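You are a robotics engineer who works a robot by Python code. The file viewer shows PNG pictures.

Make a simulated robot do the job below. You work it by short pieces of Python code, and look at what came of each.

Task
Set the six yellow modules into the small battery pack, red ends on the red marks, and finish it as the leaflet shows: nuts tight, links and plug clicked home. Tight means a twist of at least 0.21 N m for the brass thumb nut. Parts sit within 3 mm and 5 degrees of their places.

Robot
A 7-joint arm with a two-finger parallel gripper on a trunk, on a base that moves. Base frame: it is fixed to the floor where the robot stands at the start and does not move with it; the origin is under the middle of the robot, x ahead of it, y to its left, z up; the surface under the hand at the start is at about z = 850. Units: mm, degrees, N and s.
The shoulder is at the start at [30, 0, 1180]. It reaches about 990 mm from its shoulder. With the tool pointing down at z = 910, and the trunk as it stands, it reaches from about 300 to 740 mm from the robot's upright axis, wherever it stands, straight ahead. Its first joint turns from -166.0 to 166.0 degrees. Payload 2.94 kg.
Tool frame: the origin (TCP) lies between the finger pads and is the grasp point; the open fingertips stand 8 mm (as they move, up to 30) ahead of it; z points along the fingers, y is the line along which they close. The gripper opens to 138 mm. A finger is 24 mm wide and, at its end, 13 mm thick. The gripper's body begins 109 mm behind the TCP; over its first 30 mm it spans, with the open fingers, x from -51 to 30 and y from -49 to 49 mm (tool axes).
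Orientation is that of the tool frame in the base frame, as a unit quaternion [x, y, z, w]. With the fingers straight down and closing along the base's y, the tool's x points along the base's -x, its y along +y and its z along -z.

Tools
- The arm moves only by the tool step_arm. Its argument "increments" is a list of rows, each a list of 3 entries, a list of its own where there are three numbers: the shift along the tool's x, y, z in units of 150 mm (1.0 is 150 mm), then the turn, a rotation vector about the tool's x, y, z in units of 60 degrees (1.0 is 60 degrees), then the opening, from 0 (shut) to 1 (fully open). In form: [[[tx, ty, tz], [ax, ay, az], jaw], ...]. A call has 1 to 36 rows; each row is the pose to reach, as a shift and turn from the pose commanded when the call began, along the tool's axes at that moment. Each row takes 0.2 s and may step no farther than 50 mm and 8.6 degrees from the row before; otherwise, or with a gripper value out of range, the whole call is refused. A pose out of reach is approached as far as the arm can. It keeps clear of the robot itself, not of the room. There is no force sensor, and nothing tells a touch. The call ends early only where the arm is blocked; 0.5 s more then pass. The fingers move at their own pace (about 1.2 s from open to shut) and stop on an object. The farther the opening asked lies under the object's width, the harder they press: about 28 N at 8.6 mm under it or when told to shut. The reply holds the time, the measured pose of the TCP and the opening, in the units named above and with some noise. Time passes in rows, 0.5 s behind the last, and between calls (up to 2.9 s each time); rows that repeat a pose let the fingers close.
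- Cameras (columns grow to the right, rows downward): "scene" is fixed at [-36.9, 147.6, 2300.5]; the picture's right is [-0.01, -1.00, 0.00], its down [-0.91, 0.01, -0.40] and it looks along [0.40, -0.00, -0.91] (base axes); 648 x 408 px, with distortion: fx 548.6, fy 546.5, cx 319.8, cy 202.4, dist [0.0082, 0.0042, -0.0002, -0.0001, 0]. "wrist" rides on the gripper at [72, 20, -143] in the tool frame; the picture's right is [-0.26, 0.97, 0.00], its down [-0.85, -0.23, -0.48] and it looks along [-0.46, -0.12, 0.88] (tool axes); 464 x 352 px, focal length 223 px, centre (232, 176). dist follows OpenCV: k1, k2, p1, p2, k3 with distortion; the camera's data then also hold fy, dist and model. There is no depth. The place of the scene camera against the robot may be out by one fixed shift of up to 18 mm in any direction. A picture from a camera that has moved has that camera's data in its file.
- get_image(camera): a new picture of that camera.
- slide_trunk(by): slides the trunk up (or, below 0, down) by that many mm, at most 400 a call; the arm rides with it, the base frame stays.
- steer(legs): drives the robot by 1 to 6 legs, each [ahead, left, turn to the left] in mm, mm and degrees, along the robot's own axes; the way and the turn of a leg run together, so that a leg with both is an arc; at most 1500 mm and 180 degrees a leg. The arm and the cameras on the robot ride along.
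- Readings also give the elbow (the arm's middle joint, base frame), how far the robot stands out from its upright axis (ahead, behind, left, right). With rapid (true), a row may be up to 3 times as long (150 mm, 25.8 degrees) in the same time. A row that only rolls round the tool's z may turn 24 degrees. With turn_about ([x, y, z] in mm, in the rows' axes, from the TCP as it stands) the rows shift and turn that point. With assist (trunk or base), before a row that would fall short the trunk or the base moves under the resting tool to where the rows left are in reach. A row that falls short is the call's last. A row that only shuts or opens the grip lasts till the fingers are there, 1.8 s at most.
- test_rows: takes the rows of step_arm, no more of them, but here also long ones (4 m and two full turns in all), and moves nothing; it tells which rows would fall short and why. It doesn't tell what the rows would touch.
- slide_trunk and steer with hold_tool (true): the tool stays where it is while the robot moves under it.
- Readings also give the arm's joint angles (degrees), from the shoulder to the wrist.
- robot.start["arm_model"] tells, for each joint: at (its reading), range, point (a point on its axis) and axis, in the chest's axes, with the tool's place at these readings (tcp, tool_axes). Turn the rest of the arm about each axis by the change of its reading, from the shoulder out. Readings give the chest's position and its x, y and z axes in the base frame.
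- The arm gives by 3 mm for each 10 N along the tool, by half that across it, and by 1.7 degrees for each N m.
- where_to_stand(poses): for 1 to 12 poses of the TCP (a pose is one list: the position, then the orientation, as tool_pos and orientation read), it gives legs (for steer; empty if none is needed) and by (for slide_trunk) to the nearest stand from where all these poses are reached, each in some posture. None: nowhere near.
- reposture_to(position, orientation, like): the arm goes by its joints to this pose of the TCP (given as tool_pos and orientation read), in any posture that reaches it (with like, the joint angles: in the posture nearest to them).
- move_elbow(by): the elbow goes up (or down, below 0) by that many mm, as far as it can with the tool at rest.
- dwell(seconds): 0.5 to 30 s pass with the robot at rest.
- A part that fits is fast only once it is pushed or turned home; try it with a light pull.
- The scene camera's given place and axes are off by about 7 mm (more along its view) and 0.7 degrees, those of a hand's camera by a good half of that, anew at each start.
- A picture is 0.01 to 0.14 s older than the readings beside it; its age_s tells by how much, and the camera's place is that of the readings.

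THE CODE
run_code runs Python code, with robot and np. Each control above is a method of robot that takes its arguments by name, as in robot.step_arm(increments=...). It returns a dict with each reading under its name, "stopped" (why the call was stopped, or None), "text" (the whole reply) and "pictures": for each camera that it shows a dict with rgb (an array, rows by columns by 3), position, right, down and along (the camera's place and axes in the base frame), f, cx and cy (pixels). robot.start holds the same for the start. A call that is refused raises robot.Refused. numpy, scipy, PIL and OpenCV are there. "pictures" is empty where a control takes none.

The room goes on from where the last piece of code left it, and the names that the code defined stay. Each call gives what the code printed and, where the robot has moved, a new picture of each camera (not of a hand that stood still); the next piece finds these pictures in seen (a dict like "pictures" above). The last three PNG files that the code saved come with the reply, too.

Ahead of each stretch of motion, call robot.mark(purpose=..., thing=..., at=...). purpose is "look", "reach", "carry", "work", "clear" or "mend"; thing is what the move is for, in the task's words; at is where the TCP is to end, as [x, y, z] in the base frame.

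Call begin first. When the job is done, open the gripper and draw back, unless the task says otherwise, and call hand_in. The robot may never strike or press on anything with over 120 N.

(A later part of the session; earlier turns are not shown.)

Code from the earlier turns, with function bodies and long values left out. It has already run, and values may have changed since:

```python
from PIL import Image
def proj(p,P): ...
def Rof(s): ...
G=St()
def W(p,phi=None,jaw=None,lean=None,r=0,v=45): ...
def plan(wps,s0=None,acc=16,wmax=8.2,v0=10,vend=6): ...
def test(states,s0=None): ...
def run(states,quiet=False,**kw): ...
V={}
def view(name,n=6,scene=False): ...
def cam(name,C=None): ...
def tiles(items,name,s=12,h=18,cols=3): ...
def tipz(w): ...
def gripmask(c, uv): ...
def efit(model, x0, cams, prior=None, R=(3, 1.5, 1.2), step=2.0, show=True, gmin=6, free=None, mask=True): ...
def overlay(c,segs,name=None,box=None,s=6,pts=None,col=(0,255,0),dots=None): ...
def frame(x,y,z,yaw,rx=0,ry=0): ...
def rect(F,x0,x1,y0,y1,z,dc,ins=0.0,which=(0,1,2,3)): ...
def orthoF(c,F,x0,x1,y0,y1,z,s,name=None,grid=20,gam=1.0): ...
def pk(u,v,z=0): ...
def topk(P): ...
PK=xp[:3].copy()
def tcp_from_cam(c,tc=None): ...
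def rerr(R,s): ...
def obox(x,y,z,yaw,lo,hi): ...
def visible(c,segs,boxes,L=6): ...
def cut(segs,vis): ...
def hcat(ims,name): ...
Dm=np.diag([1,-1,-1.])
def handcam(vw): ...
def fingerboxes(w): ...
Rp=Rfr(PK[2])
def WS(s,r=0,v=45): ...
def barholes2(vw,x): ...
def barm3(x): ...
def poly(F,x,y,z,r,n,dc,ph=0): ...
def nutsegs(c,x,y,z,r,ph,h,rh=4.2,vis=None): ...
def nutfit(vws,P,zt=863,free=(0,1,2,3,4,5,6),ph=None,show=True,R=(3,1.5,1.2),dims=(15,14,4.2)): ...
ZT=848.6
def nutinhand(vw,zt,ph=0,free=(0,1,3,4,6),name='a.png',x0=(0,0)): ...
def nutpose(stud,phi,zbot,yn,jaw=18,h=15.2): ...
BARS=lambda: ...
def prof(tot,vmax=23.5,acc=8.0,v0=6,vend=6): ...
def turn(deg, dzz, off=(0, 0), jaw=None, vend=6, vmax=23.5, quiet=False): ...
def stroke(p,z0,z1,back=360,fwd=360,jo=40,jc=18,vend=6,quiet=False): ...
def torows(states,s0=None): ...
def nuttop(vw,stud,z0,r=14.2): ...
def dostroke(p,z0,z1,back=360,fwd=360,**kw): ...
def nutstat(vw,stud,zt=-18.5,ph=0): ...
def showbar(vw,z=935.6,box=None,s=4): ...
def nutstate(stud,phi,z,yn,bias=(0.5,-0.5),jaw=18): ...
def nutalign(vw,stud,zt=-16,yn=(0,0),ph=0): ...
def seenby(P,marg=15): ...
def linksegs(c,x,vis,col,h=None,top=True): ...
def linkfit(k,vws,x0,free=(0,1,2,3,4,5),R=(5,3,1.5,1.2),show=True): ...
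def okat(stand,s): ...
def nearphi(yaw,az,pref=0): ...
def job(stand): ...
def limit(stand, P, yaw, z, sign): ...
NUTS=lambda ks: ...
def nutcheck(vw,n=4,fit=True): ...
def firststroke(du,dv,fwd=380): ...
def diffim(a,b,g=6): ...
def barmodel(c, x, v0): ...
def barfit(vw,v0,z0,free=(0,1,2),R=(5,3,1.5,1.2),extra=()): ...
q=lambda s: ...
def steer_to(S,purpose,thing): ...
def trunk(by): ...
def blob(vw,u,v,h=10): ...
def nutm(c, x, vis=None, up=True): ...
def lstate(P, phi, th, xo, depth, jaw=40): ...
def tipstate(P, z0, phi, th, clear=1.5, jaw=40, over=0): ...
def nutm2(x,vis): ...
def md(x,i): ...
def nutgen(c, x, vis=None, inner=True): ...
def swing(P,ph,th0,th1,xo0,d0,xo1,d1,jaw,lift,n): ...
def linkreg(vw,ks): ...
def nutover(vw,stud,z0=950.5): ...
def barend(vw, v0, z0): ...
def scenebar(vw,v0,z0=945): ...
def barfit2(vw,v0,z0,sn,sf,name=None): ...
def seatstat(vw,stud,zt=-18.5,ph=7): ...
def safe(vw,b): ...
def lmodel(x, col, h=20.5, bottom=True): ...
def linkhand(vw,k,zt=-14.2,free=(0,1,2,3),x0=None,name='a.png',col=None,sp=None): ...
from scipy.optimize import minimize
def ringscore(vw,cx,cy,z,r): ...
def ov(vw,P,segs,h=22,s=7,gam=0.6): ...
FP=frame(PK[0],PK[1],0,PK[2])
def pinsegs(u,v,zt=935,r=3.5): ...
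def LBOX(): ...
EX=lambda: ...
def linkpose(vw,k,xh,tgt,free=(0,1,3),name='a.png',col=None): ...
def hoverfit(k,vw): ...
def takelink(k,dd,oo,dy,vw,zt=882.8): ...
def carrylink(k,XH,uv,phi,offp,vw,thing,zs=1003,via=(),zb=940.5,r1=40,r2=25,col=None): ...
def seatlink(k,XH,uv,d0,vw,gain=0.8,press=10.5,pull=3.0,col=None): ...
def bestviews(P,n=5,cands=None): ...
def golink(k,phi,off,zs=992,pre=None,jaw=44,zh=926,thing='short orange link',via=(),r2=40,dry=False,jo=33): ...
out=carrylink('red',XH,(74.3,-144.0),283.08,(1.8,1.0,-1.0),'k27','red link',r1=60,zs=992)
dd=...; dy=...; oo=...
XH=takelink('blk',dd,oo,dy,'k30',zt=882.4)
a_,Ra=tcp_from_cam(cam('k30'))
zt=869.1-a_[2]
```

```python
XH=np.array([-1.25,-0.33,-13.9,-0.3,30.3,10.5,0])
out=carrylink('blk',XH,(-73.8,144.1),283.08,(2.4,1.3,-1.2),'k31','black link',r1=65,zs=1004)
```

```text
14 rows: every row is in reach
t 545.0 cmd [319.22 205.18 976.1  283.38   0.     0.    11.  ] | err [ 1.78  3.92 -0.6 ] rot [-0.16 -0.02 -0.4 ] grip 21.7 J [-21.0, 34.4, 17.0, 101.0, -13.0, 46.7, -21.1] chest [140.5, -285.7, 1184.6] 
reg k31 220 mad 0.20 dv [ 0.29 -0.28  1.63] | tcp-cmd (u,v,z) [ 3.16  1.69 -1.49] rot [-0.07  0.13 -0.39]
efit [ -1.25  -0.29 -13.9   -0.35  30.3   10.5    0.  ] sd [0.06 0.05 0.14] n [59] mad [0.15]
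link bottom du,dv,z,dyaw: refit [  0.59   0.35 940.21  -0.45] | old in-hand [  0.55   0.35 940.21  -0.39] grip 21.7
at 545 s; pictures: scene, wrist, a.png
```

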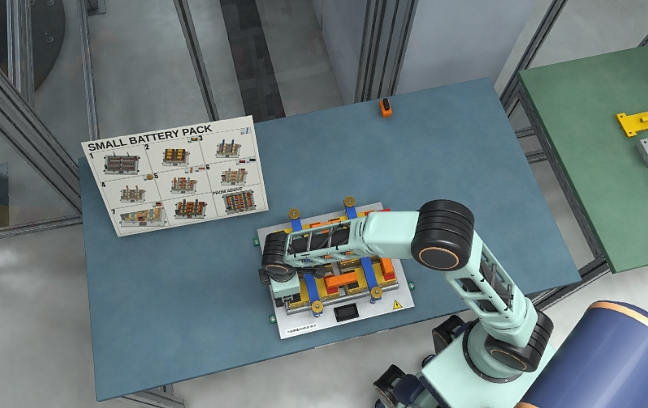

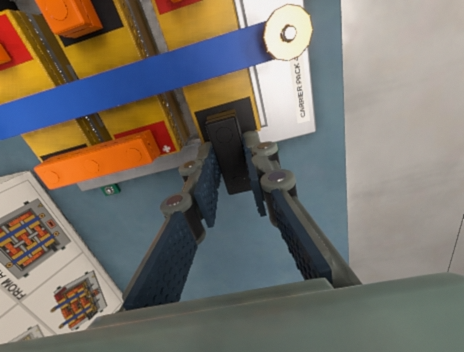

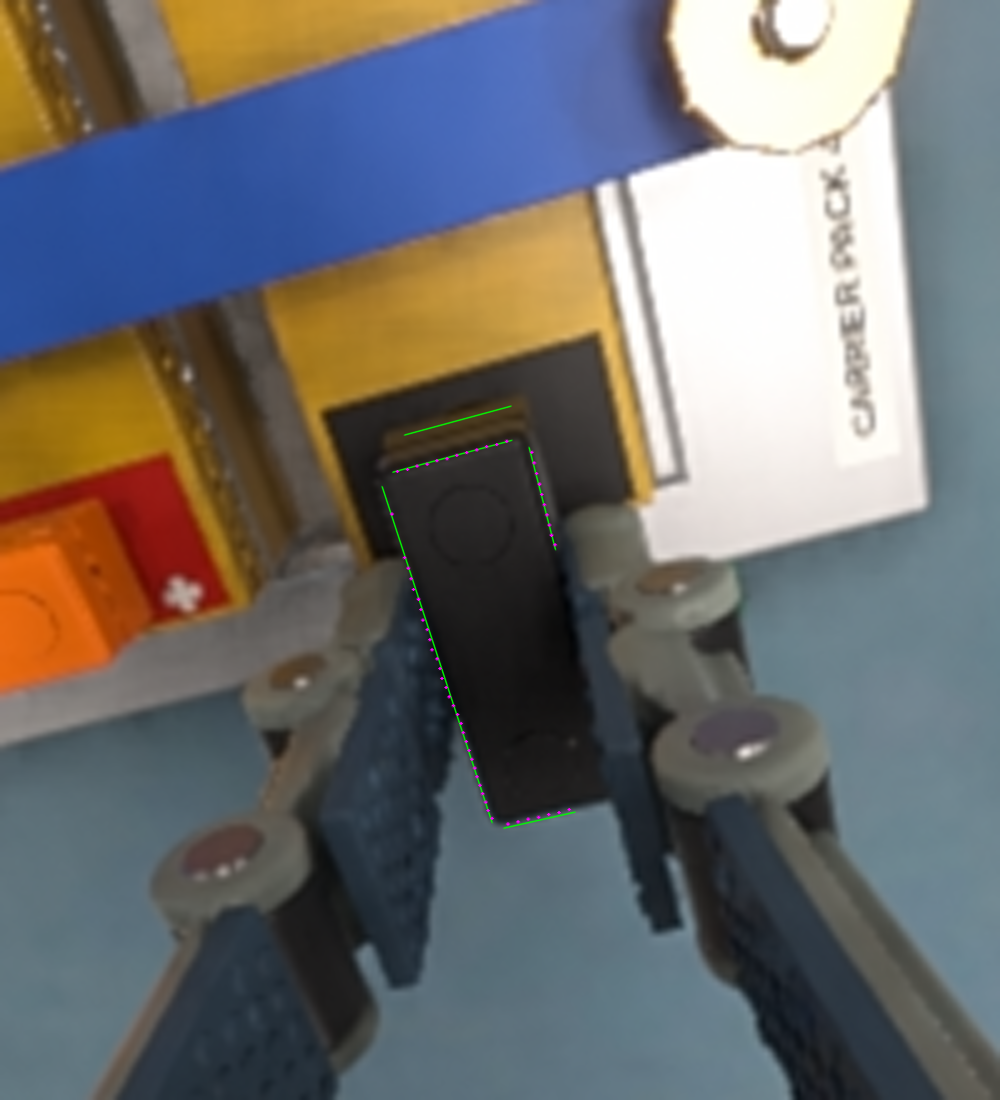

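```python
print(seatlink('blk',XH,(-73.8,144.1),(out[0]+out[1])/2,'k32',gain=0.7))
```

```text
t 545.8 cmd [318.89 204.85 963.89 283.67   0.     0.    11.  ] | err [1.91 4.25 1.01] rot [-0.16 -0.02 -0.03] grip 21.7 J [-21.3, 35.4, 16.7, 101.2, -13.5, 45.6, -21.0] chest [140.0, -284.6, 1184.6] 
contact ez 1.6056023680375802
t 546.5 cmd [318.89 204.85 954.39 283.67   0.     0.    11.  ] | err [ 1.91  4.15 10.51] rot [-0.07 -0.09 -0.28] grip 21.7 J [-21.3, 35.7, 16.6, 100.9, -13.6, 45.5, -21.0] chest [138.7, -286.0, 1184.8] 
t 547.4 cmd [318.89 204.85 968.5  283.67   0.     0.    11.  ] | err [ 1.91  4.15 -3.6 ] rot [-0.07 -0.09 -0.28] grip 21.7 J [-21.2, 35.1, 16.7, 101.5, -13.5, 45.4, -21.1] chest [141.0, -284.4, 1183.4] 
pressed z 964.9 pulled z 964.9 pull mm 3.0
reg k32 194 mad 0.21 dv [-0.03  0.15  0.56] | tcp-cmd (u,v,z) [ 3.01  1.72 -3.9 ] rot [-0.13 -0.   -0.2 ]
efit [ -1.69  -0.12 -15.26  -0.51  30.3   10.5    0.  ] sd [0.12 0.07 0.34 0.14] n [60] mad [0.18]
link bottom du,dv,z,dyaw: refit [  0.27   0.53 928.83  -0.12] | old in-hand [  0.06   0.09 930.2    0.09] grip 21.7
True
at 547 s; pictures: scene, wrist, a.png
```

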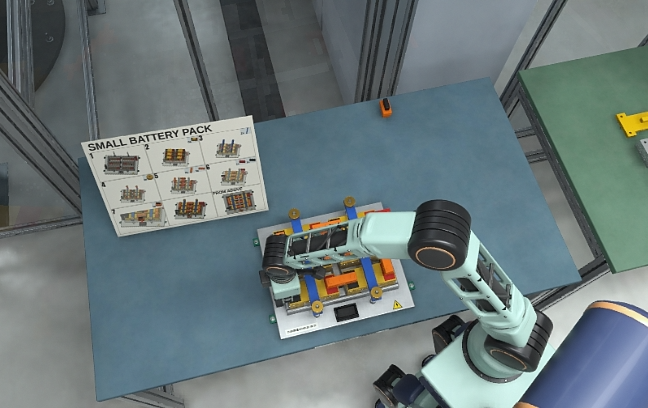

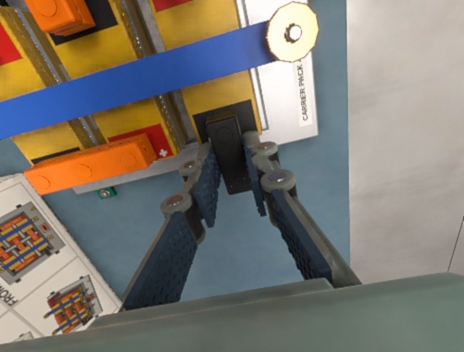

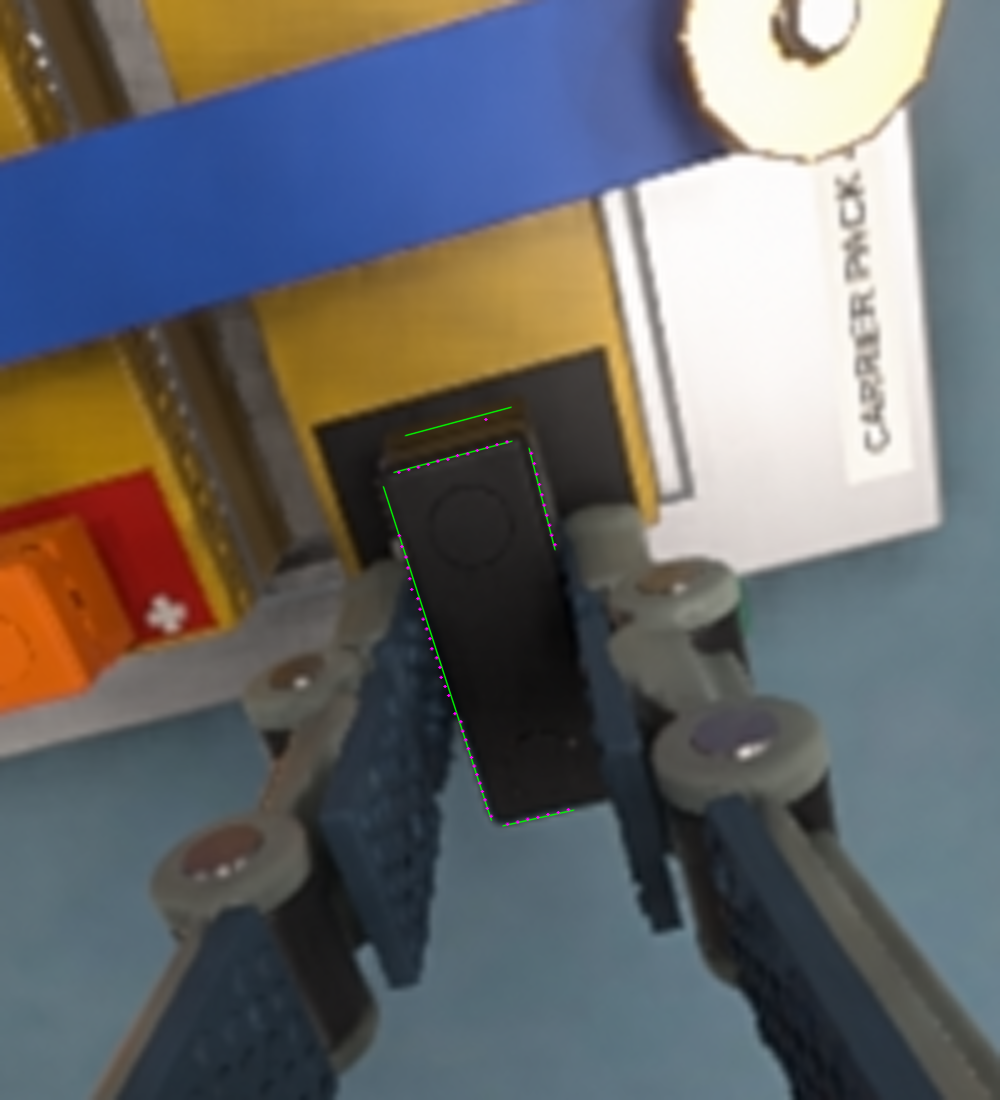

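```python
G.links.append((-73.8,144.2,90,31))
Pp=pk(443,-280,875)
res=[]
for w in V:
    if 'tp' not in V[w]: continue
    try: c=cam(w)
    except Exception as e: continue
    d=Pp-c['position']
    if d@c['along']<30: continue
    u=proj(c,[Pp])
    if not(8<u[0,0]<456 and 8<u[0,1]<330): continue
    res.append((round(np.linalg.norm(d)),w,np.round(u[0]),bool(gripmask(c,u)[0])))
res.sort(key=lambda r:r[0]); print(res[:30])
ws=[r[1] for r in res if not r[3]][:8]
ims=[ov(w,Pp,[],h=36,s=5,gam=0.7) for w in ws]
while len(ims)<8: ims.append(ims[0]*0)
Image.fromarray(np.vstack([np.hstack(ims[:4]),np.hstack(ims[4:])])).save('a.png')
view('k33',12,True); c=cam('Sk33'); u=proj(c,[Pp])[0]; print(u)
tiles([('Sk33',u[0],u[1])],'b.png',s=20,h=18,cols=1)
```

```text
[(223, 'e1', array([325., 172.]), True), (235, 'k14', array([318., 257.]), True), (266, 'k13', array([301., 226.]), True), (291, 'e0', array([329., 120.]), False), (296, 'q1', array([295., 311.]), True), (311, 'g1', array([291., 320.]), True), (311, 'q0', array([288., 286.]), True), (327, 'd1', array([445., 218.]), False), (328, 'k26', array([279., 329.]), True), (329, 'g0', array([288., 292.]), True), (348, 'k25', array([277., 294.]), True), (354, 'd0', array([414., 191.]), False), (390, 'f1', array([370., 283.]), True), (418, 'f0', array([352., 251.]), True), (439, 'q2', array([ 82., 220.]), False), (442, 'q3', array([ 54., 203.]), False), (481, 's16', array([ 39., 272.]), False), (482, 's17', array([ 43., 275.]), False), (491, 'c0', array([ 20., 270.]), False), (578, 'n15', array([410., 315.]), True), (579, 'n14', array([407., 318.]), True), (580, 'n17', array([386., 323.]), True), (589, 's18', array([380., 313.]), True), (853, 'w0', array([175., 305.]), True)]
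[385.23 106.17]
at 547 s; pictures: a.png, b.png
```

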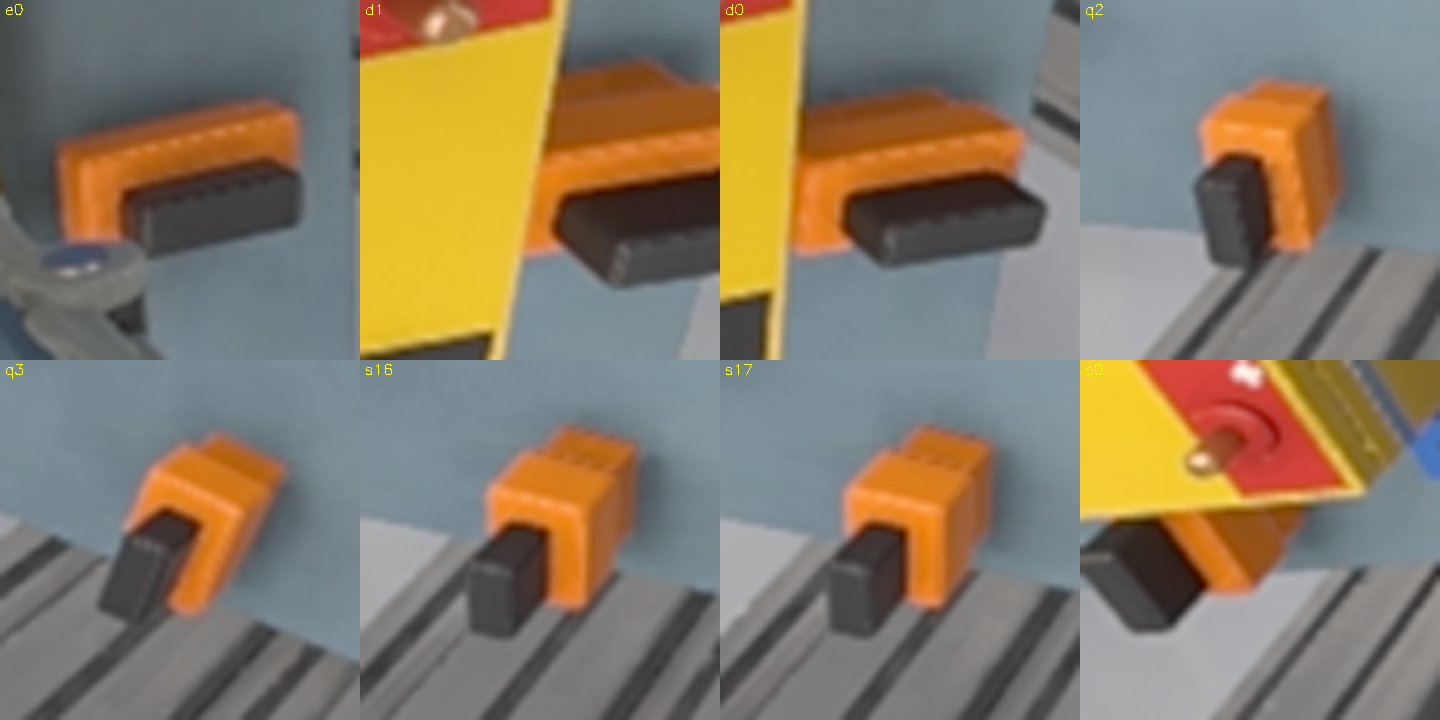

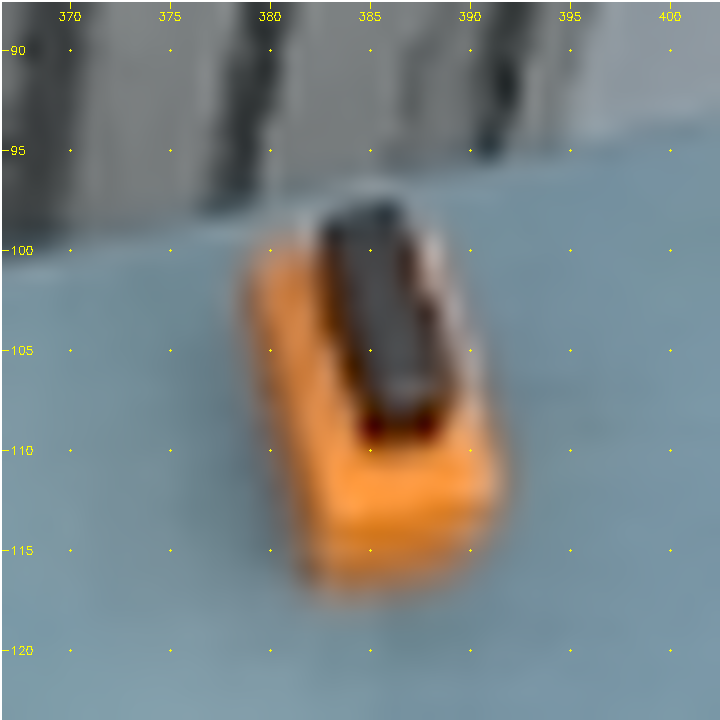

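```python
ORG=np.array([1,0.15,-0.7]); BLK=np.array([-1,-1,-1.])
def plugboxes(x):
    # x: cx,cy,z0,yaw, hx1,hy1,h1, hx2,hy2,h2, hx3,hy3,h3
    return [obox(x[0],x[1],x[2],x[3],[-x[4],-x[5],0],[x[4],x[5],x[6]]),obox(x[0],x[1],x[2],x[3],[-x[7],-x[8],x[6]],[x[7],x[8],x[9]]),obox(x[0],x[1],x[2],x[3],[-x[10],-x[11],x[9]],[x[10],x[11],x[12]])]
def boxedges(b,ins=1.5):
    O,R,lo,hi=b; out=[]
    for ax in range(3):
        o=[a for a in range(3) if a!=ax]
        for i in (0,1):
            for j in (0,1):
                p=np.zeros(3); p[o[0]]=(lo,hi)[i][o[0]]; p[o[1]]=(lo,hi)[j][o[1]]; q=p.copy(); p[ax]=lo[ax]+ins; q[ax]=hi[ax]-ins
                out.append((O+R@p,O+R@q,None))
    return out
def plugsegs(x): return sum([boxedges(b) for b in plugboxes(x)],[])
def shrink(b,e=0.25): return (b[0],b[1],b[2]+e,b[3]-e)
PX=np.r_[pk(443,-280,ZT),PK[2],22,11,17,27,14,34,20,6.5,56]
def showplug(x,ws,name='a.png'):
    ims=[]
    for w in ws:
        c=cam(w); sg=plugsegs(x); sg=cut(sg,visible(c,sg,[shrink(b) for b in plugboxes(x)],L=2)); ims.append(ov(w,np.r_[x[:2],880],sg,h=36,s=6,gam=0.7))
    while len(ims)%3: ims.append(ims[0]*0)
    Image.fromarray(np.vstack([np.hstack(ims[i:i+3]) for i in range(0,len(ims),3)])).save(name)
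showplug(PX,['e0','d0','q2','q3','s16','k14'])
```

```text
at 547 s; pictures: a.png
```

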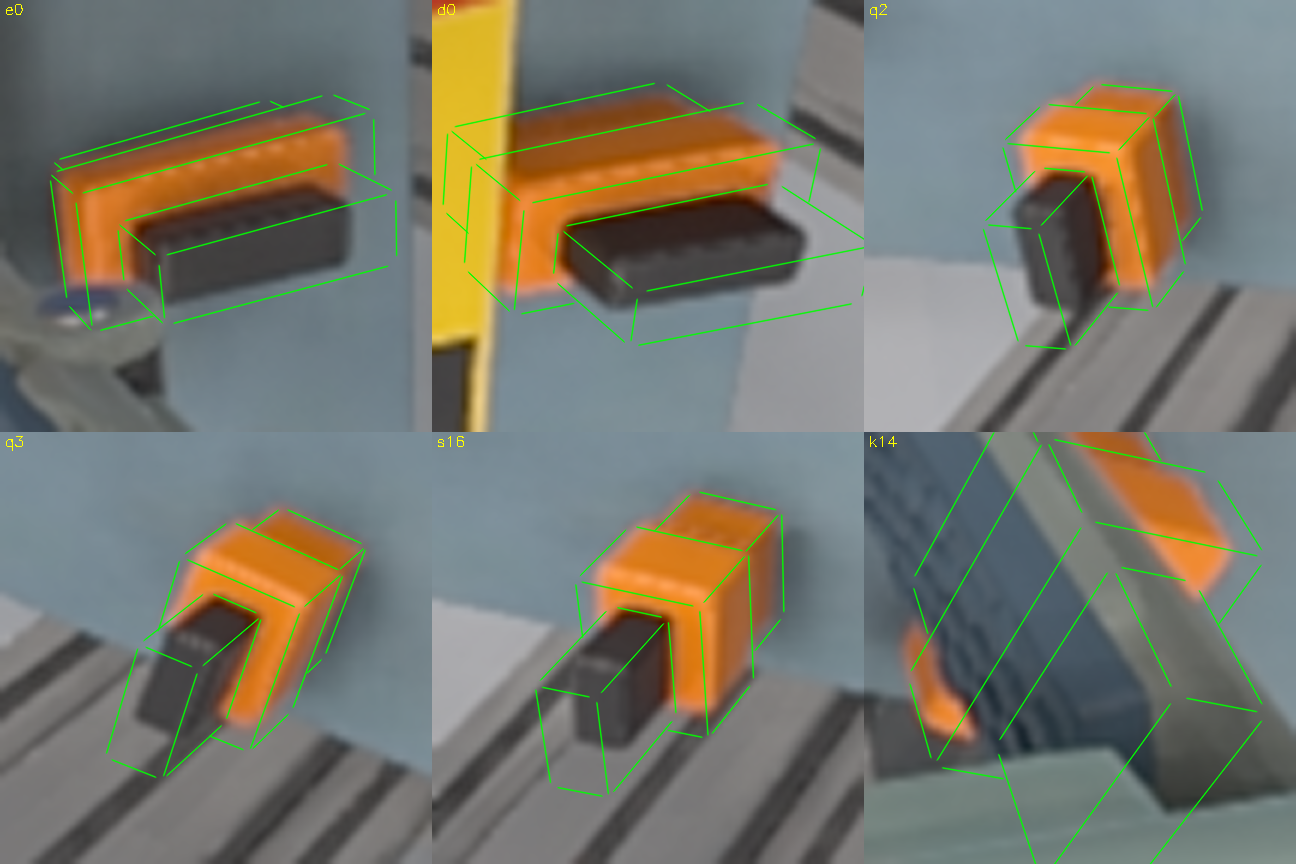

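```python
def boxsil(b,c,col,crease=None,ins=1.5):
    # edges of a box with the expected colour step: silhouette edges get col, creases get None-like brightness step
    O,R,lo,hi=b; e=R.T@(c['position']-O); ctr=O+R@((lo+hi)/2); out=[]
    for ax in range(3):
        o=[a for a in range(3) if a!=ax]
        for i in (0,1):
            for j in (0,1):
                f1=(e[o[0]]<lo[o[0]]) if i==0 else (e[o[0]]>hi[o[0]]); f2=(e[o[1]]<lo[o[1]]) if j==0 else (e[o[1]]>hi[o[1]])
                out.append((ax,i,j,int(f1)+int(f2)))
    return out
def edge3(b,ax,i,j,ins=1.5):
    O,R,lo,hi=b; o=[a for a in range(3) if a!=ax]; p=np.zeros(3); p[o[0]]=(lo,hi)[i][o[0]]; p[o[1]]=(lo,hi)[j][o[1]]; q=p.copy(); p[ax]=lo[ax]+ins; q[ax]=hi[ax]-ins
    return O+R@p,O+R@q
def makemodel(boxf,x0,cs,cols,occ=None,minlen=2.0):
    B0=boxf(x0); spec=[]
    for ci,c in enumerate(cs):
        sp=[]
        for bi,b in enumerate(B0):
            for ax,i,j,nf in boxsil(b,c,None):
                if nf==0: continue
                p,q=edge3(b,ax,i,j); vis=visible(c,[(p,q,None)],[shrink(bb) for bb in B0]+list(occ[ci] if occ else []),L=2)
                for _,t0,t1 in vis:
                    if (t1-t0)*np.linalg.norm(q-p)<minlen: continue
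                    a,bb=proj(c,[p,q]); d=(bb-a)/max(np.linalg.norm(bb-a),1e-6); nn=np.array([d[1],-d[0]])
                    if nf==1:
                        cc=proj(c,[b[0]+b[1]@((b[2]+b[3])/2)])[0]; sgn=np.sign((cc-a)@nn); dc=cols[bi]*sgn
                    else: dc=None
                    sp.append((bi,ax,i,j,t0,t1,dc))
        spec.append(sp)
    def model(x,ci):
        B=boxf(x); out=[]
        for bi,ax,i,j,t0,t1,dc in spec[ci]:
            p,q=edge3(B[bi],ax,i,j); out.append((p+(q-p)*t0,p+(q-p)*t1,dc))
        return out
    return model
PX=np.r_[pk(442,-280,ZT),PK[2],20,10,16,24,12.5,31,17,6,49]
ws=['e0','d0','q2','q3','s16','s17']; cs=[cam(w) for w in ws]
for it in range(3):
    x0=PX.copy(); md=makemodel(plugboxes,x0,cs,[ORG,ORG,BLK])
    PX=efit(md,x0,cs,R=(2.5,1.5,1.2) if it==0 else (1.5,1.2),step=1.2,free=[0,1,3,4,5,6,7,8,9,10,11,12],prior=lambda x:(x-x0)/3,gmin=5)
print(topk(PX[:3]),PX[3]-PK[2])
showplug(PX,['e0','d0','q2','q3','s16','k14'])
```

```text
efit [921.01 -89.92 848.6    9.87  21.44  10.93  13.82  24.63  14.02  26.8   16.97   5.44  45.77] sd [0.08 0.04 0.1  0.13 0.06 0.11 0.07 0.05 0.09 0.07 0.04 0.09] n [206, 192, 171, 182, 181, 172] mad [0.42, 0.17, 0.25, 0.24, 0.39, 0.27]
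efit [921.01 -89.96 848.6    9.8   21.38  10.94  13.91  24.7   14.1   26.86  16.99   5.43  45.74] sd [0.08 0.04 0.1  0.13 0.07 0.11 0.07 0.04 0.08 0.07 0.04 0.09] n [211, 196, 173, 188, 182, 170] mad [0.42, 0.17, 0.24, 0.22, 0.4, 0.27]
efit [920.98 -89.96 848.6    9.78  21.32  10.93  13.94  24.71  14.11  26.9   16.99   5.43  45.75] sd [0.08 0.04 0.1  0.13 0.07 0.11 0.07 0.04 0.08 0.07 0.04 0.09] n [210, 196, 173, 189, 184, 171] mad [0.42, 0.17, 0.25, 0.22, 0.39, 0.27]
[ 443.34 -282.11  848.6 ] -3.2953564548073064
at 547 s; pictures: a.png
```

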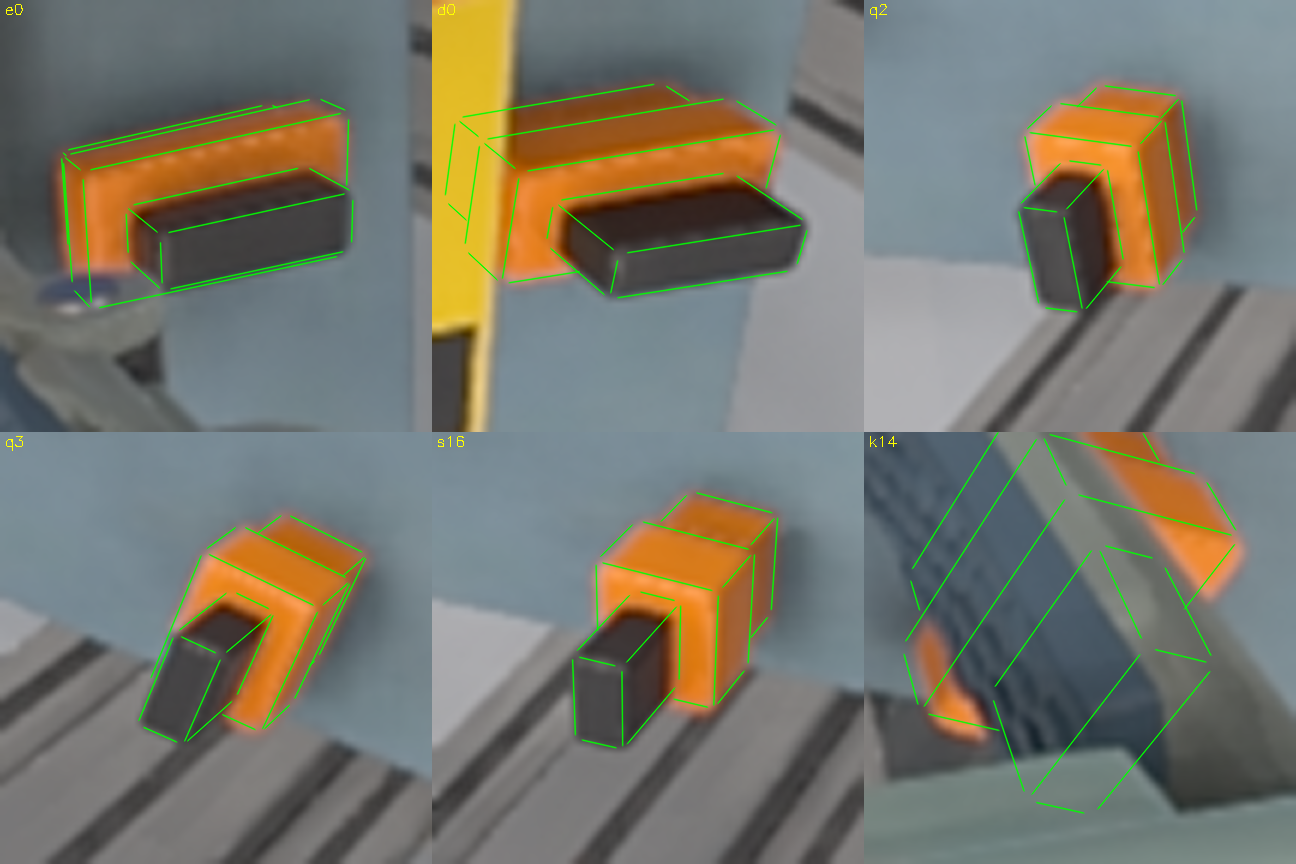

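```python
PX[9]=30; PX[7]=24; PX[8]=13; PX[6]=16
for it in range(3):
    x0=PX.copy(); md=makemodel(plugboxes,x0,cs,[ORG,ORG,np.array([-1,-0.7,-0.5])])
    PX=efit(md,x0,cs,R=(1.2,1.0),step=1.2,free=[0,1,3,4,5,6,7,8,9,10,11,12],prior=lambda x:(x-x0)/2,gmin=5)
print(topk(PX[:3]),PX[3]-PK[2])
showplug(PX,['e0','d0','q2','q3','s16','k14'],'b.png')
ws2=['n7','n6','s10','s7','k12','k9','f5','s4','n9']
ims=[ov(w,pk(-141,0,875),[],h=45,s=5,gam=0.45) for w in ws2]
Image.fromarray(np.vstack([np.hstack(ims[i:i+3]) for i in range(0,9,3)])).save('a.png')
```

```text
efit [920.94 -89.79 848.6    9.89  21.59  10.83  13.28  23.32  13.78  29.26  16.84   5.48  45.95] sd [0.08 0.04 0.1  0.13 0.06 0.11 0.06 0.05 0.09 0.07 0.03 0.09] n [185, 178, 152, 179, 173, 161] mad [0.31, 0.17, 0.19, 0.24, 0.3, 0.25]
efit [921.12 -89.81 848.6   10.    21.76  10.84  12.93  23.15  14.1   28.84  16.78   5.47  45.89] sd [0.08 0.04 0.11 0.13 0.06 0.12 0.06 0.05 0.09 0.07 0.03 0.09] n [200, 180, 168, 191, 181, 182] mad [0.26, 0.27, 0.28, 0.26, 0.41, 0.31]
efit [921.29 -89.83 848.6    9.9   22.07  10.87  12.66  23.09  14.11  28.56  16.72   5.47  45.82] sd [0.08 0.04 0.11 0.12 0.06 0.1  0.06 0.05 0.09 0.08 0.04 0.09] n [197, 193, 167, 201, 191, 183] mad [0.23, 0.35, 0.3, 0.32, 0.42, 0.27]
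[ 443.67 -282.06  848.6 ] -3.1802460635319747
at 547 s; pictures: b.png, a.png
```

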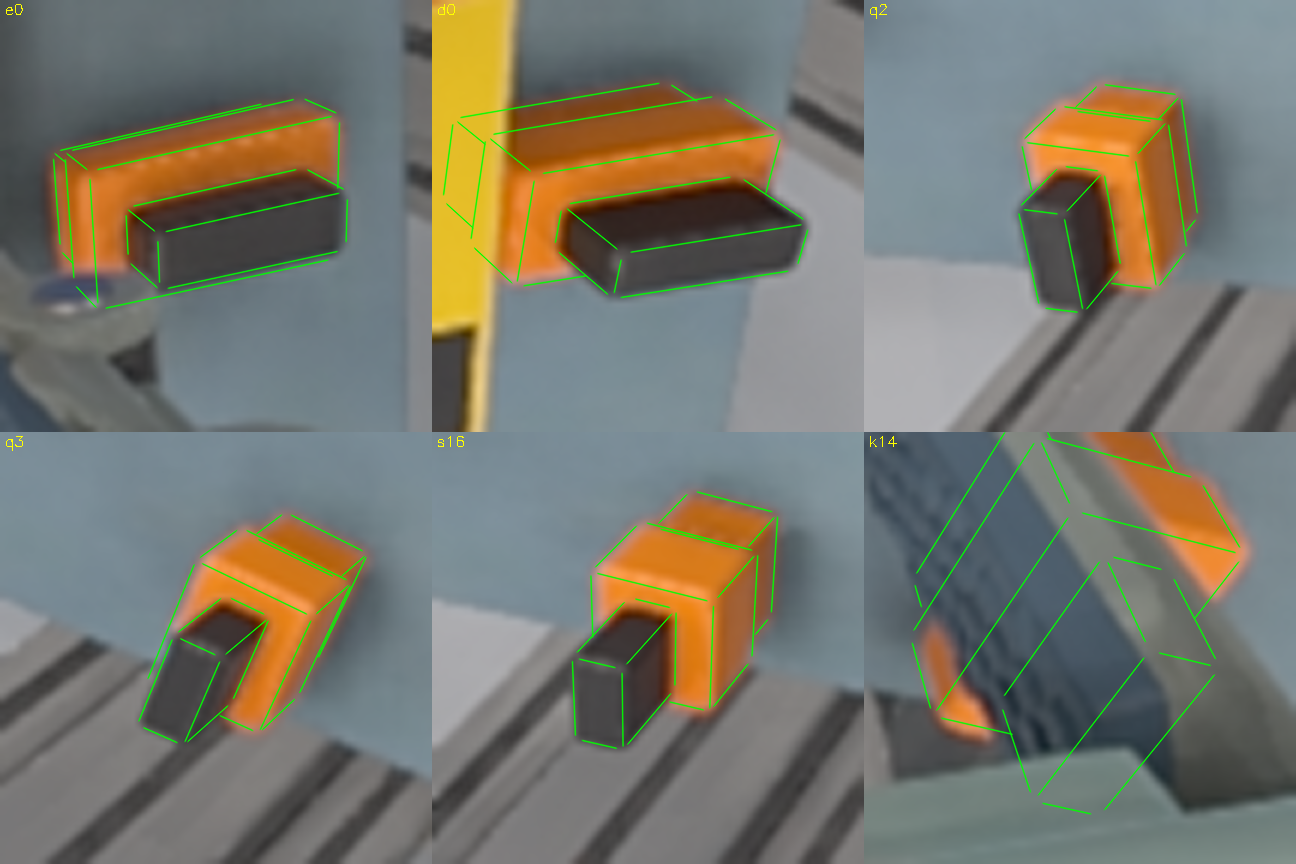

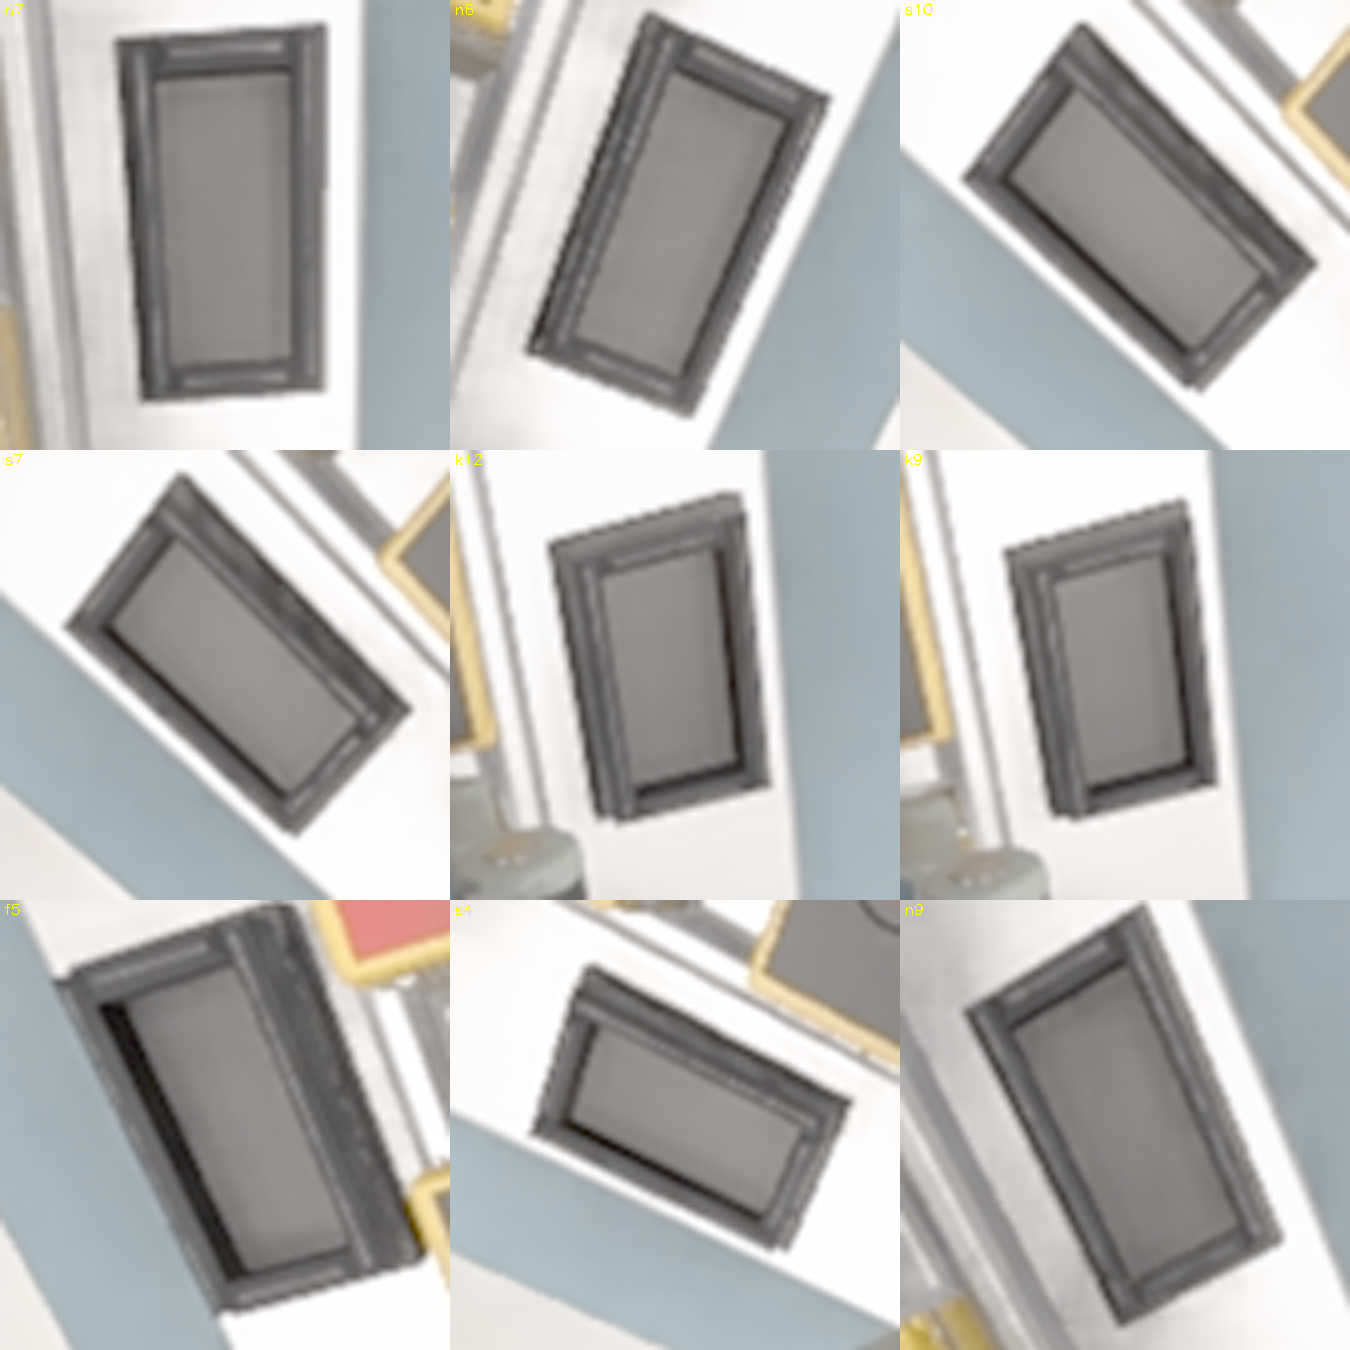

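```python
ws2=['n7','n6','s10','s7','k12','k9','f5','s4','n9','n8','s9','s8','s5','k11','f4']; cs2=[cam(w) for w in ws2]
def sockbox(x): return [obox(*pk(x[0],x[1],857.1),PK[2],[-x[2],-x[3],0],[x[2],x[3],x[4]-857.1])]
SX=np.array([-142,0,16,27,874.])
for it in range(3):
    x0=SX.copy(); md0=makemodel(sockbox,x0,cs2,[BLK]); md=lambda x,i:[s for s in md0(x,i) if s[2] is not None]
    SX=efit(md,x0,cs2,R=(4,2,1.2) if it==0 else (1.5,1.2),step=1.5,prior=lambda x:(x-x0)/5,gmin=15)
def inner(x,i):
    # x: u,v,hu,hv,zfloor,zthroat
    c=cs2[i]; e=topk(c['position']); out=[]
    vis=[e[1]>x[1]-x[3],e[0]<x[0]+x[2],e[1]<x[1]+x[3],e[0]>x[0]-x[2]]
    for k in range(4): out+=rect(FP,x[0]-x[2],x[0]+x[2],x[1]-x[3],x[1]+x[3],x[4] if vis[k] else x[5],np.array([1,1,1.]),ins=4,which=(k,))
    return out
IX=efit(inner,[SX[0],SX[1],11.5,22,860,SX[4]-4],cs2,R=(3,1.5,1.2),step=1.5,gmin=3)
ims=[ov(w,pk(-141,0,875),[s for s in md(SX,i)]+inner(IX,i),h=45,s=5,gam=0.45) for i,w in enumerate(ws2[:9])]
Image.fromarray(np.vstack([np.hstack(ims[i:i+3]) for i in range(0,9,3)])).save('a.png')
```

```text
efit [-140.76    0.2    18.37   29.24  867.92] sd [0.01 0.01 0.02 0.02 0.08] n [128, 129, 126, 126, 115, 112, 125, 113, 129, 127, 125, 126, 115, 108, 104] mad [0.2, 0.15, 0.08, 0.18, 0.24, 0.11, 0.44, 0.09, 0.11, 0.12, 0.09, 0.07, 0.12, 0.13, 0.17]
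efit [-140.76    0.2    18.37   29.24  867.92] sd [0.01 0.01 0.02 0.02 0.08] n [128, 129, 126, 126, 115, 112, 125, 113, 129, 127, 126, 126, 115, 108, 103] mad [0.2, 0.16, 0.08, 0.19, 0.24, 0.11, 0.44, 0.09, 0.11, 0.12, 0.08, 0.07, 0.12, 0.13, 0.17]
efit [-140.76    0.2    18.37   29.24  867.92] sd [0.01 0.01 0.02 0.02 0.08] n [128, 129, 126, 126, 115, 112, 125, 113, 129, 127, 126, 126, 115, 108, 103] mad [0.2, 0.16, 0.08, 0.19, 0.24, 0.11, 0.44, 0.09, 0.11, 0.12, 0.08, 0.07, 0.12, 0.13, 0.17]
efit [-140.54    0.21   11.52   22.49  867.65  875.91] sd [0.02 0.02 0.02 0.02 0.1  0.17] n [82, 81, 75, 73, 68, 65, 88, 67, 83, 83, 75, 75, 68, 63, 78] mad [0.08, 0.07, 0.1, 0.23, 0.22, 0.08, 0.28, 0.15, 0.05, 0.11, 0.09, 0.09, 0.26, 0.13, 0.38]
at 547 s; pictures: a.png
```

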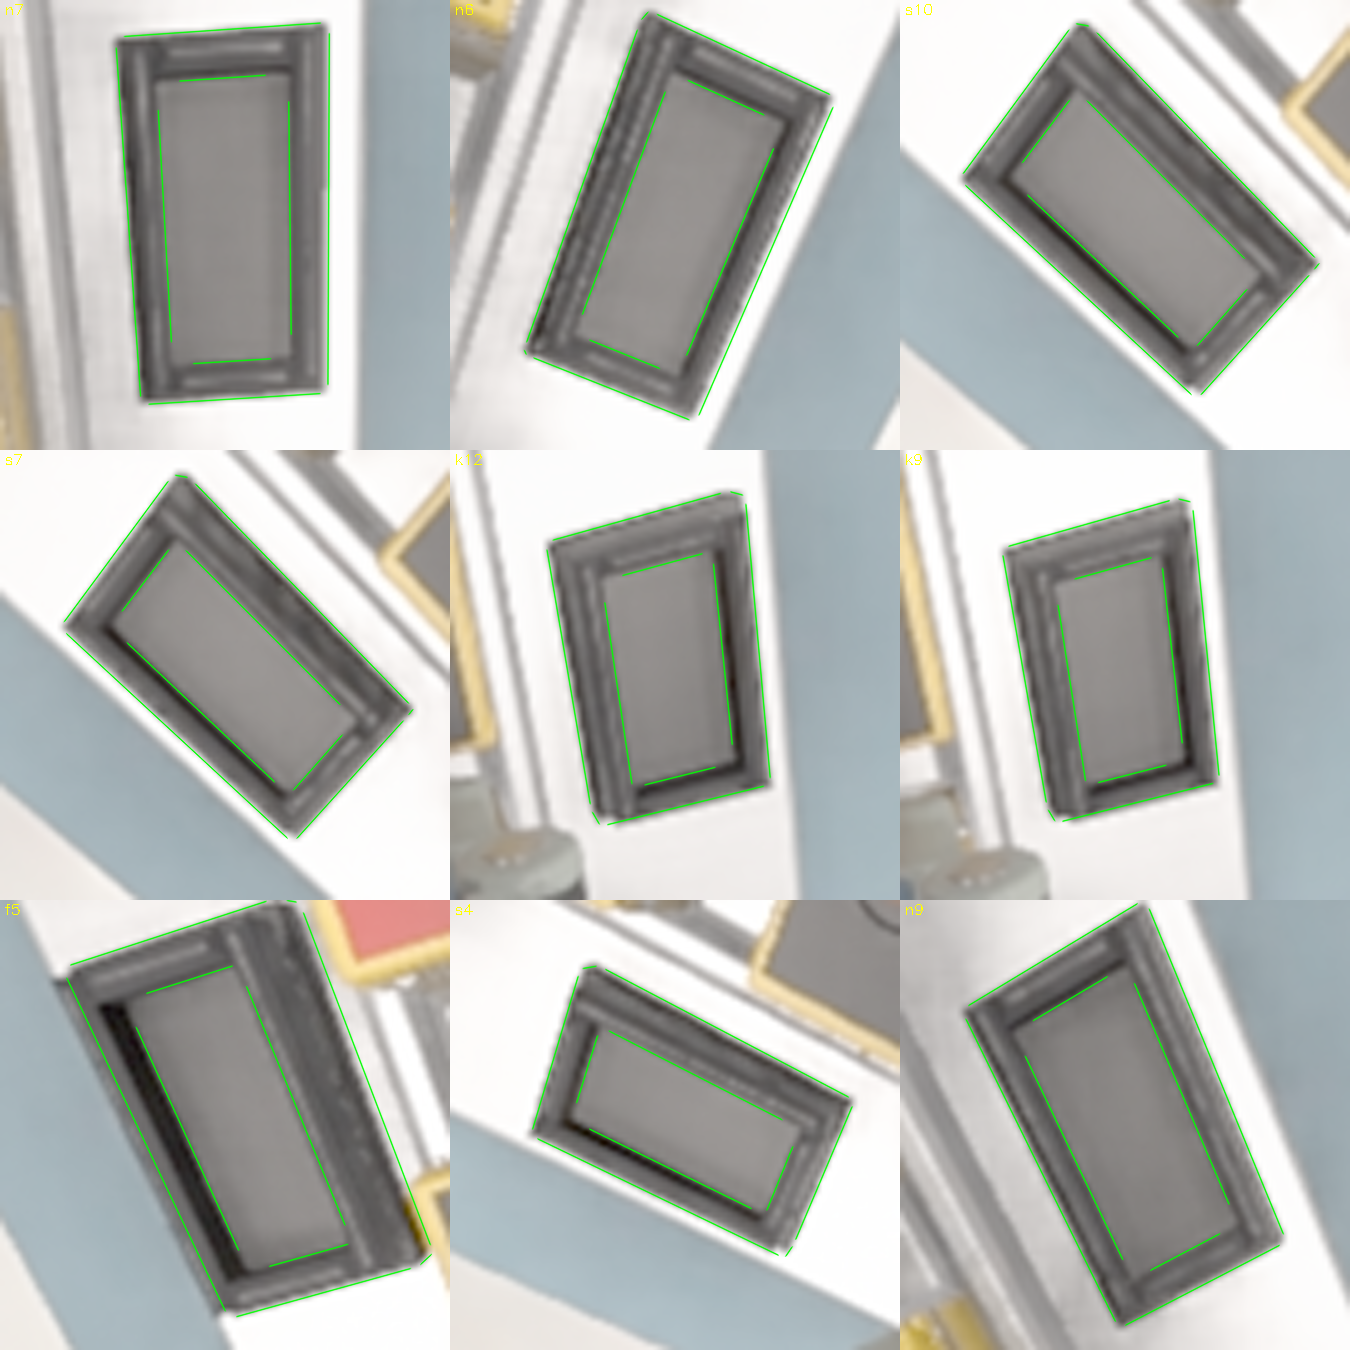

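```python
PX=np.r_[921.1,-89.85,ZT,9.9,22,11,13.5,23.5,13.7,29.5,16.9,5.5,45.9]
print(tipz(11),tipz(30),tipz(36))
Pg=np.r_[PX[:2],ZT+40.3]
def topath(th,zs=1000,back=35):
    g=lstate(Pg,189.9,th,0,23.7,36); h=g.copy(); h[:3]-=back*Rof(g)[:,2]
    c=G.cmd.copy(); s=c.copy(); s[2]-=3; s[6]=33
    m=h.copy(); m[:3]=h[:3]-Rof(g)[:,2]*50
    st=plan([W([c[0],c[1],zs],r=12),W(pk(200,-82,zs),235,36,h[4:6]*0.55,r=120),WS(m,r=40),WS(h)],s0=s)
    return s,st,g
for th in (10,12,14,16,18):
    s,st,g=topath(th); print(th,end=' '); test(np.vstack([s,st,g]))
```

```text
28.81976460291041 29.922171018926463 29.999357139905214
10 20 rows: would fall short: row 18, 19, 20 (row 18: the arm is stretched; short by 19.0 mm and 1.0 degrees; no clear posture reaches the last pose from here; it does with the base 100.0 mm ahead and 0.0 to the left; it does with the tool turned by [3.0, -15.0, 0.0] degrees about the base axes; with assist the robot looks for a place from which the rows are in reach)
12 20 rows: would fall short: row 20 (row 20: the arm is stretched; short by 9.0 mm and 0.0 degrees; no clear posture reaches the last pose from here; it does with the base 100.0 mm ahead and 0.0 to the left; it does with the tool turned by [3.0, -15.0, 0.0] degrees about the base axes; with assist the robot looks for a place from which the rows are in reach)
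14 20 rows: every row is in reach
16 20 rows: every row is in reach
18 20 rows: every row is in reach
at 547 s; pictures: scene, wrist
```

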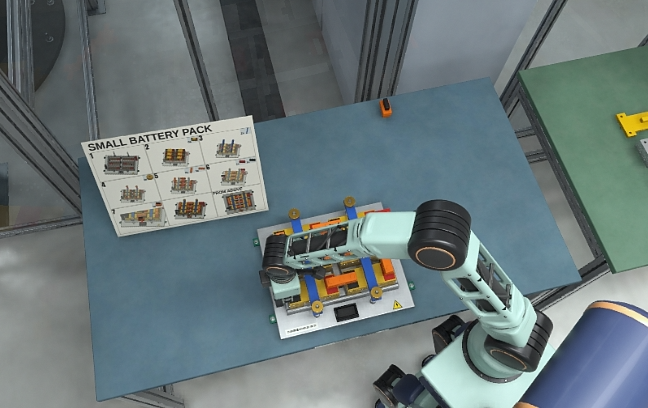

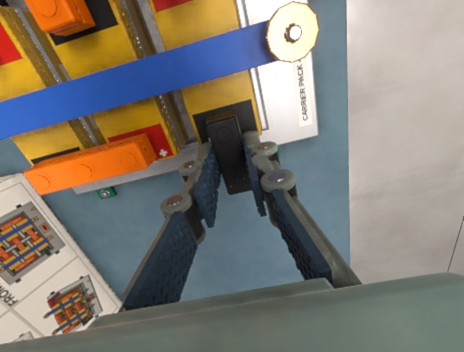

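```python
TH=15
for ph in (283.08,103.08):
    a=lstate(pk(-140.6,0.2,1000),ph,TH,0,23.7,3); b=lstate(pk(-140.6,0.2,867.3+40.3-14),ph,TH,0,23.7,3)
    s,st,g=topath(TH)
    u=g.copy(); u[:3]+=[-35,-8,110]
    m=lstate(pk(60,-100,1010),(189.9+ph)/2,TH,0,23.7,3)
    rows=np.array([s,st[4],st[9],st[-1],g,u,m,a,b])
    try: print(ph,robot.test_rows(increments=torows(rows))['text'])
    except Exception as e: print(ph,e)
    try: print(ph,robot.test_rows(increments=torows(np.array([s,st[1],a,b])))['text'])
    except Exception as e: print(ph,e)
    for dv in (-25,25):
        b2=b.copy(); b2[:3]+=Rp@[0,dv,0]; print(dv,robot.test_rows(increments=torows(np.array([s,st[1],a,b2])))['text'][:100])
print(np.round([np.r_[topk(q[:3]),q[3:]] for q in st],0))
```

```text
283.08 every row is in reach
283.08 every row is in reach
-25 every row is in reach
25 every row is in reach
103.08 every row is in reach
103.08 every row is in reach
-25 every row is in reach
25 every row is in reach
[[ -76.  141.  983.  284.    0.    0.   33.]
 [ -60.  128. 1000.  281.    0.   -0.   33.]
 [ -25.  100. 1000.  275.    0.   -1.   34.]
 [   9.   72. 1000.  269.    0.   -3.   34.]
 [  44.   44. 1000.  262.    1.   -4.   34.]
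 [  79.   16. 1000.  256.    1.   -5.   35.]
 [ 113.  -12. 1000.  250.    1.   -6.   35.]
 [ 148.  -40. 1000.  244.    1.   -7.   35.]
 [ 182.  -69. 1000.  238.    1.   -8.   36.]
 [ 216.  -98.  999.  231.    2.   -9.   36.]
 [ 249. -128.  998.  225.    2.  -10.   36.]
 [ 282. -158.  998.  218.    2.  -11.   36.]
 [ 315. -188.  997.  211.    2.  -12.   36.]
 [ 348. -218.  996.  204.    2.  -13.   36.]
 [ 380. -248.  995.  197.    2.  -14.   36.]
 [ 411. -274.  984.  191.    3.  -15.   36.]
 [ 425. -281.  959.  190.    3.  -15.   36.]
 [ 428. -281.  946.  190.    3.  -15.   36.]]
at 547 s; pictures: scene, wrist
```

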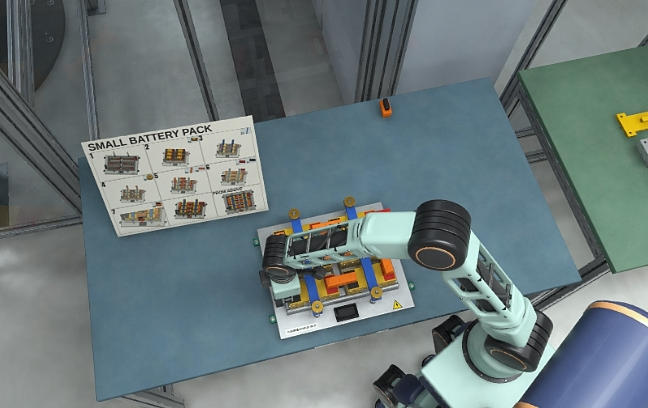

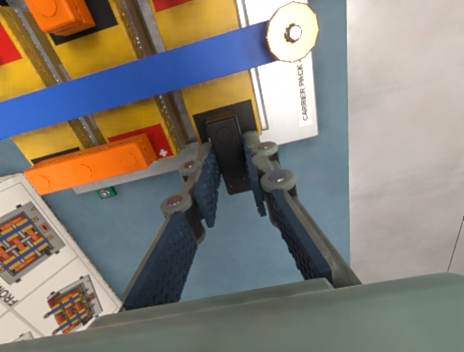

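```python
s,st,g=topath(TH)
robot.mark(purpose='clear',thing='black link',at=[float(s[0]),float(s[1]),1000.0])
run([s],quiet=True); assert G.last['grip_width']>29
robot.mark(purpose='reach',thing='plug',at=[float(q) for q in g[:3]])
run(st); view('m1',8,True)
c1=cam('m1'); a_,Ra=tcp_from_cam(c1); fb=[(a_,Ra@Dm,b[2],b[3]) for b in fingerboxes(G.last['grip_width'])]
x=PX.copy()
for it in range(2):
    x0=x.copy(); md=makemodel(plugboxes,x0,[c1],[ORG,ORG,np.array([-1,-0.7,-0.5])],occ=[fb])
    x=efit(md,x0,[c1],R=(4,2,1.2) if it==0 else (1.5,1.2),step=1.2,free=[0,1,3],gmin=5,mask=False)
print('tcp-cmd',a_-G.cmd[:3],rerr(Ra,G.cmd),'plug',x[:4],'was',PX[:4])
overlay(c1,md(x,0),'a.png',box=[170,70,300,200],s=8)
```

```text
t 552.3 cmd [906.13 -92.46 945.6  189.9    2.58 -14.78  36.  ] | err [ 0.87  0.46 -1.5 ] rot [-0.02  0.01 -0.07] grip 36.5 J [22.1, 69.4, -6.7, 38.2, 6.1, 57.5, 1.6] chest [140.0, -284.3, 1183.0] 
efit [921.11 -88.83 848.6   10.14  22.    11.    13.5   23.5   13.7   29.5   16.9    5.5   45.9 ] sd [0.05 0.03 0.12] n [260] mad [0.27]
efit [921.11 -88.84 848.6   10.13  22.    11.    13.5   23.5   13.7   29.5   16.9    5.5   45.9 ] sd [0.05 0.03 0.12] n [260] mad [0.27]
tcp-cmd [ 0.96 -0.69 -1.67] [-0.06 -0.16  0.12] plug [921.11 -88.84 848.6   10.13] was [921.1  -89.85 848.6    9.9 ]
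at 552 s; pictures: scene, wrist, a.png
```

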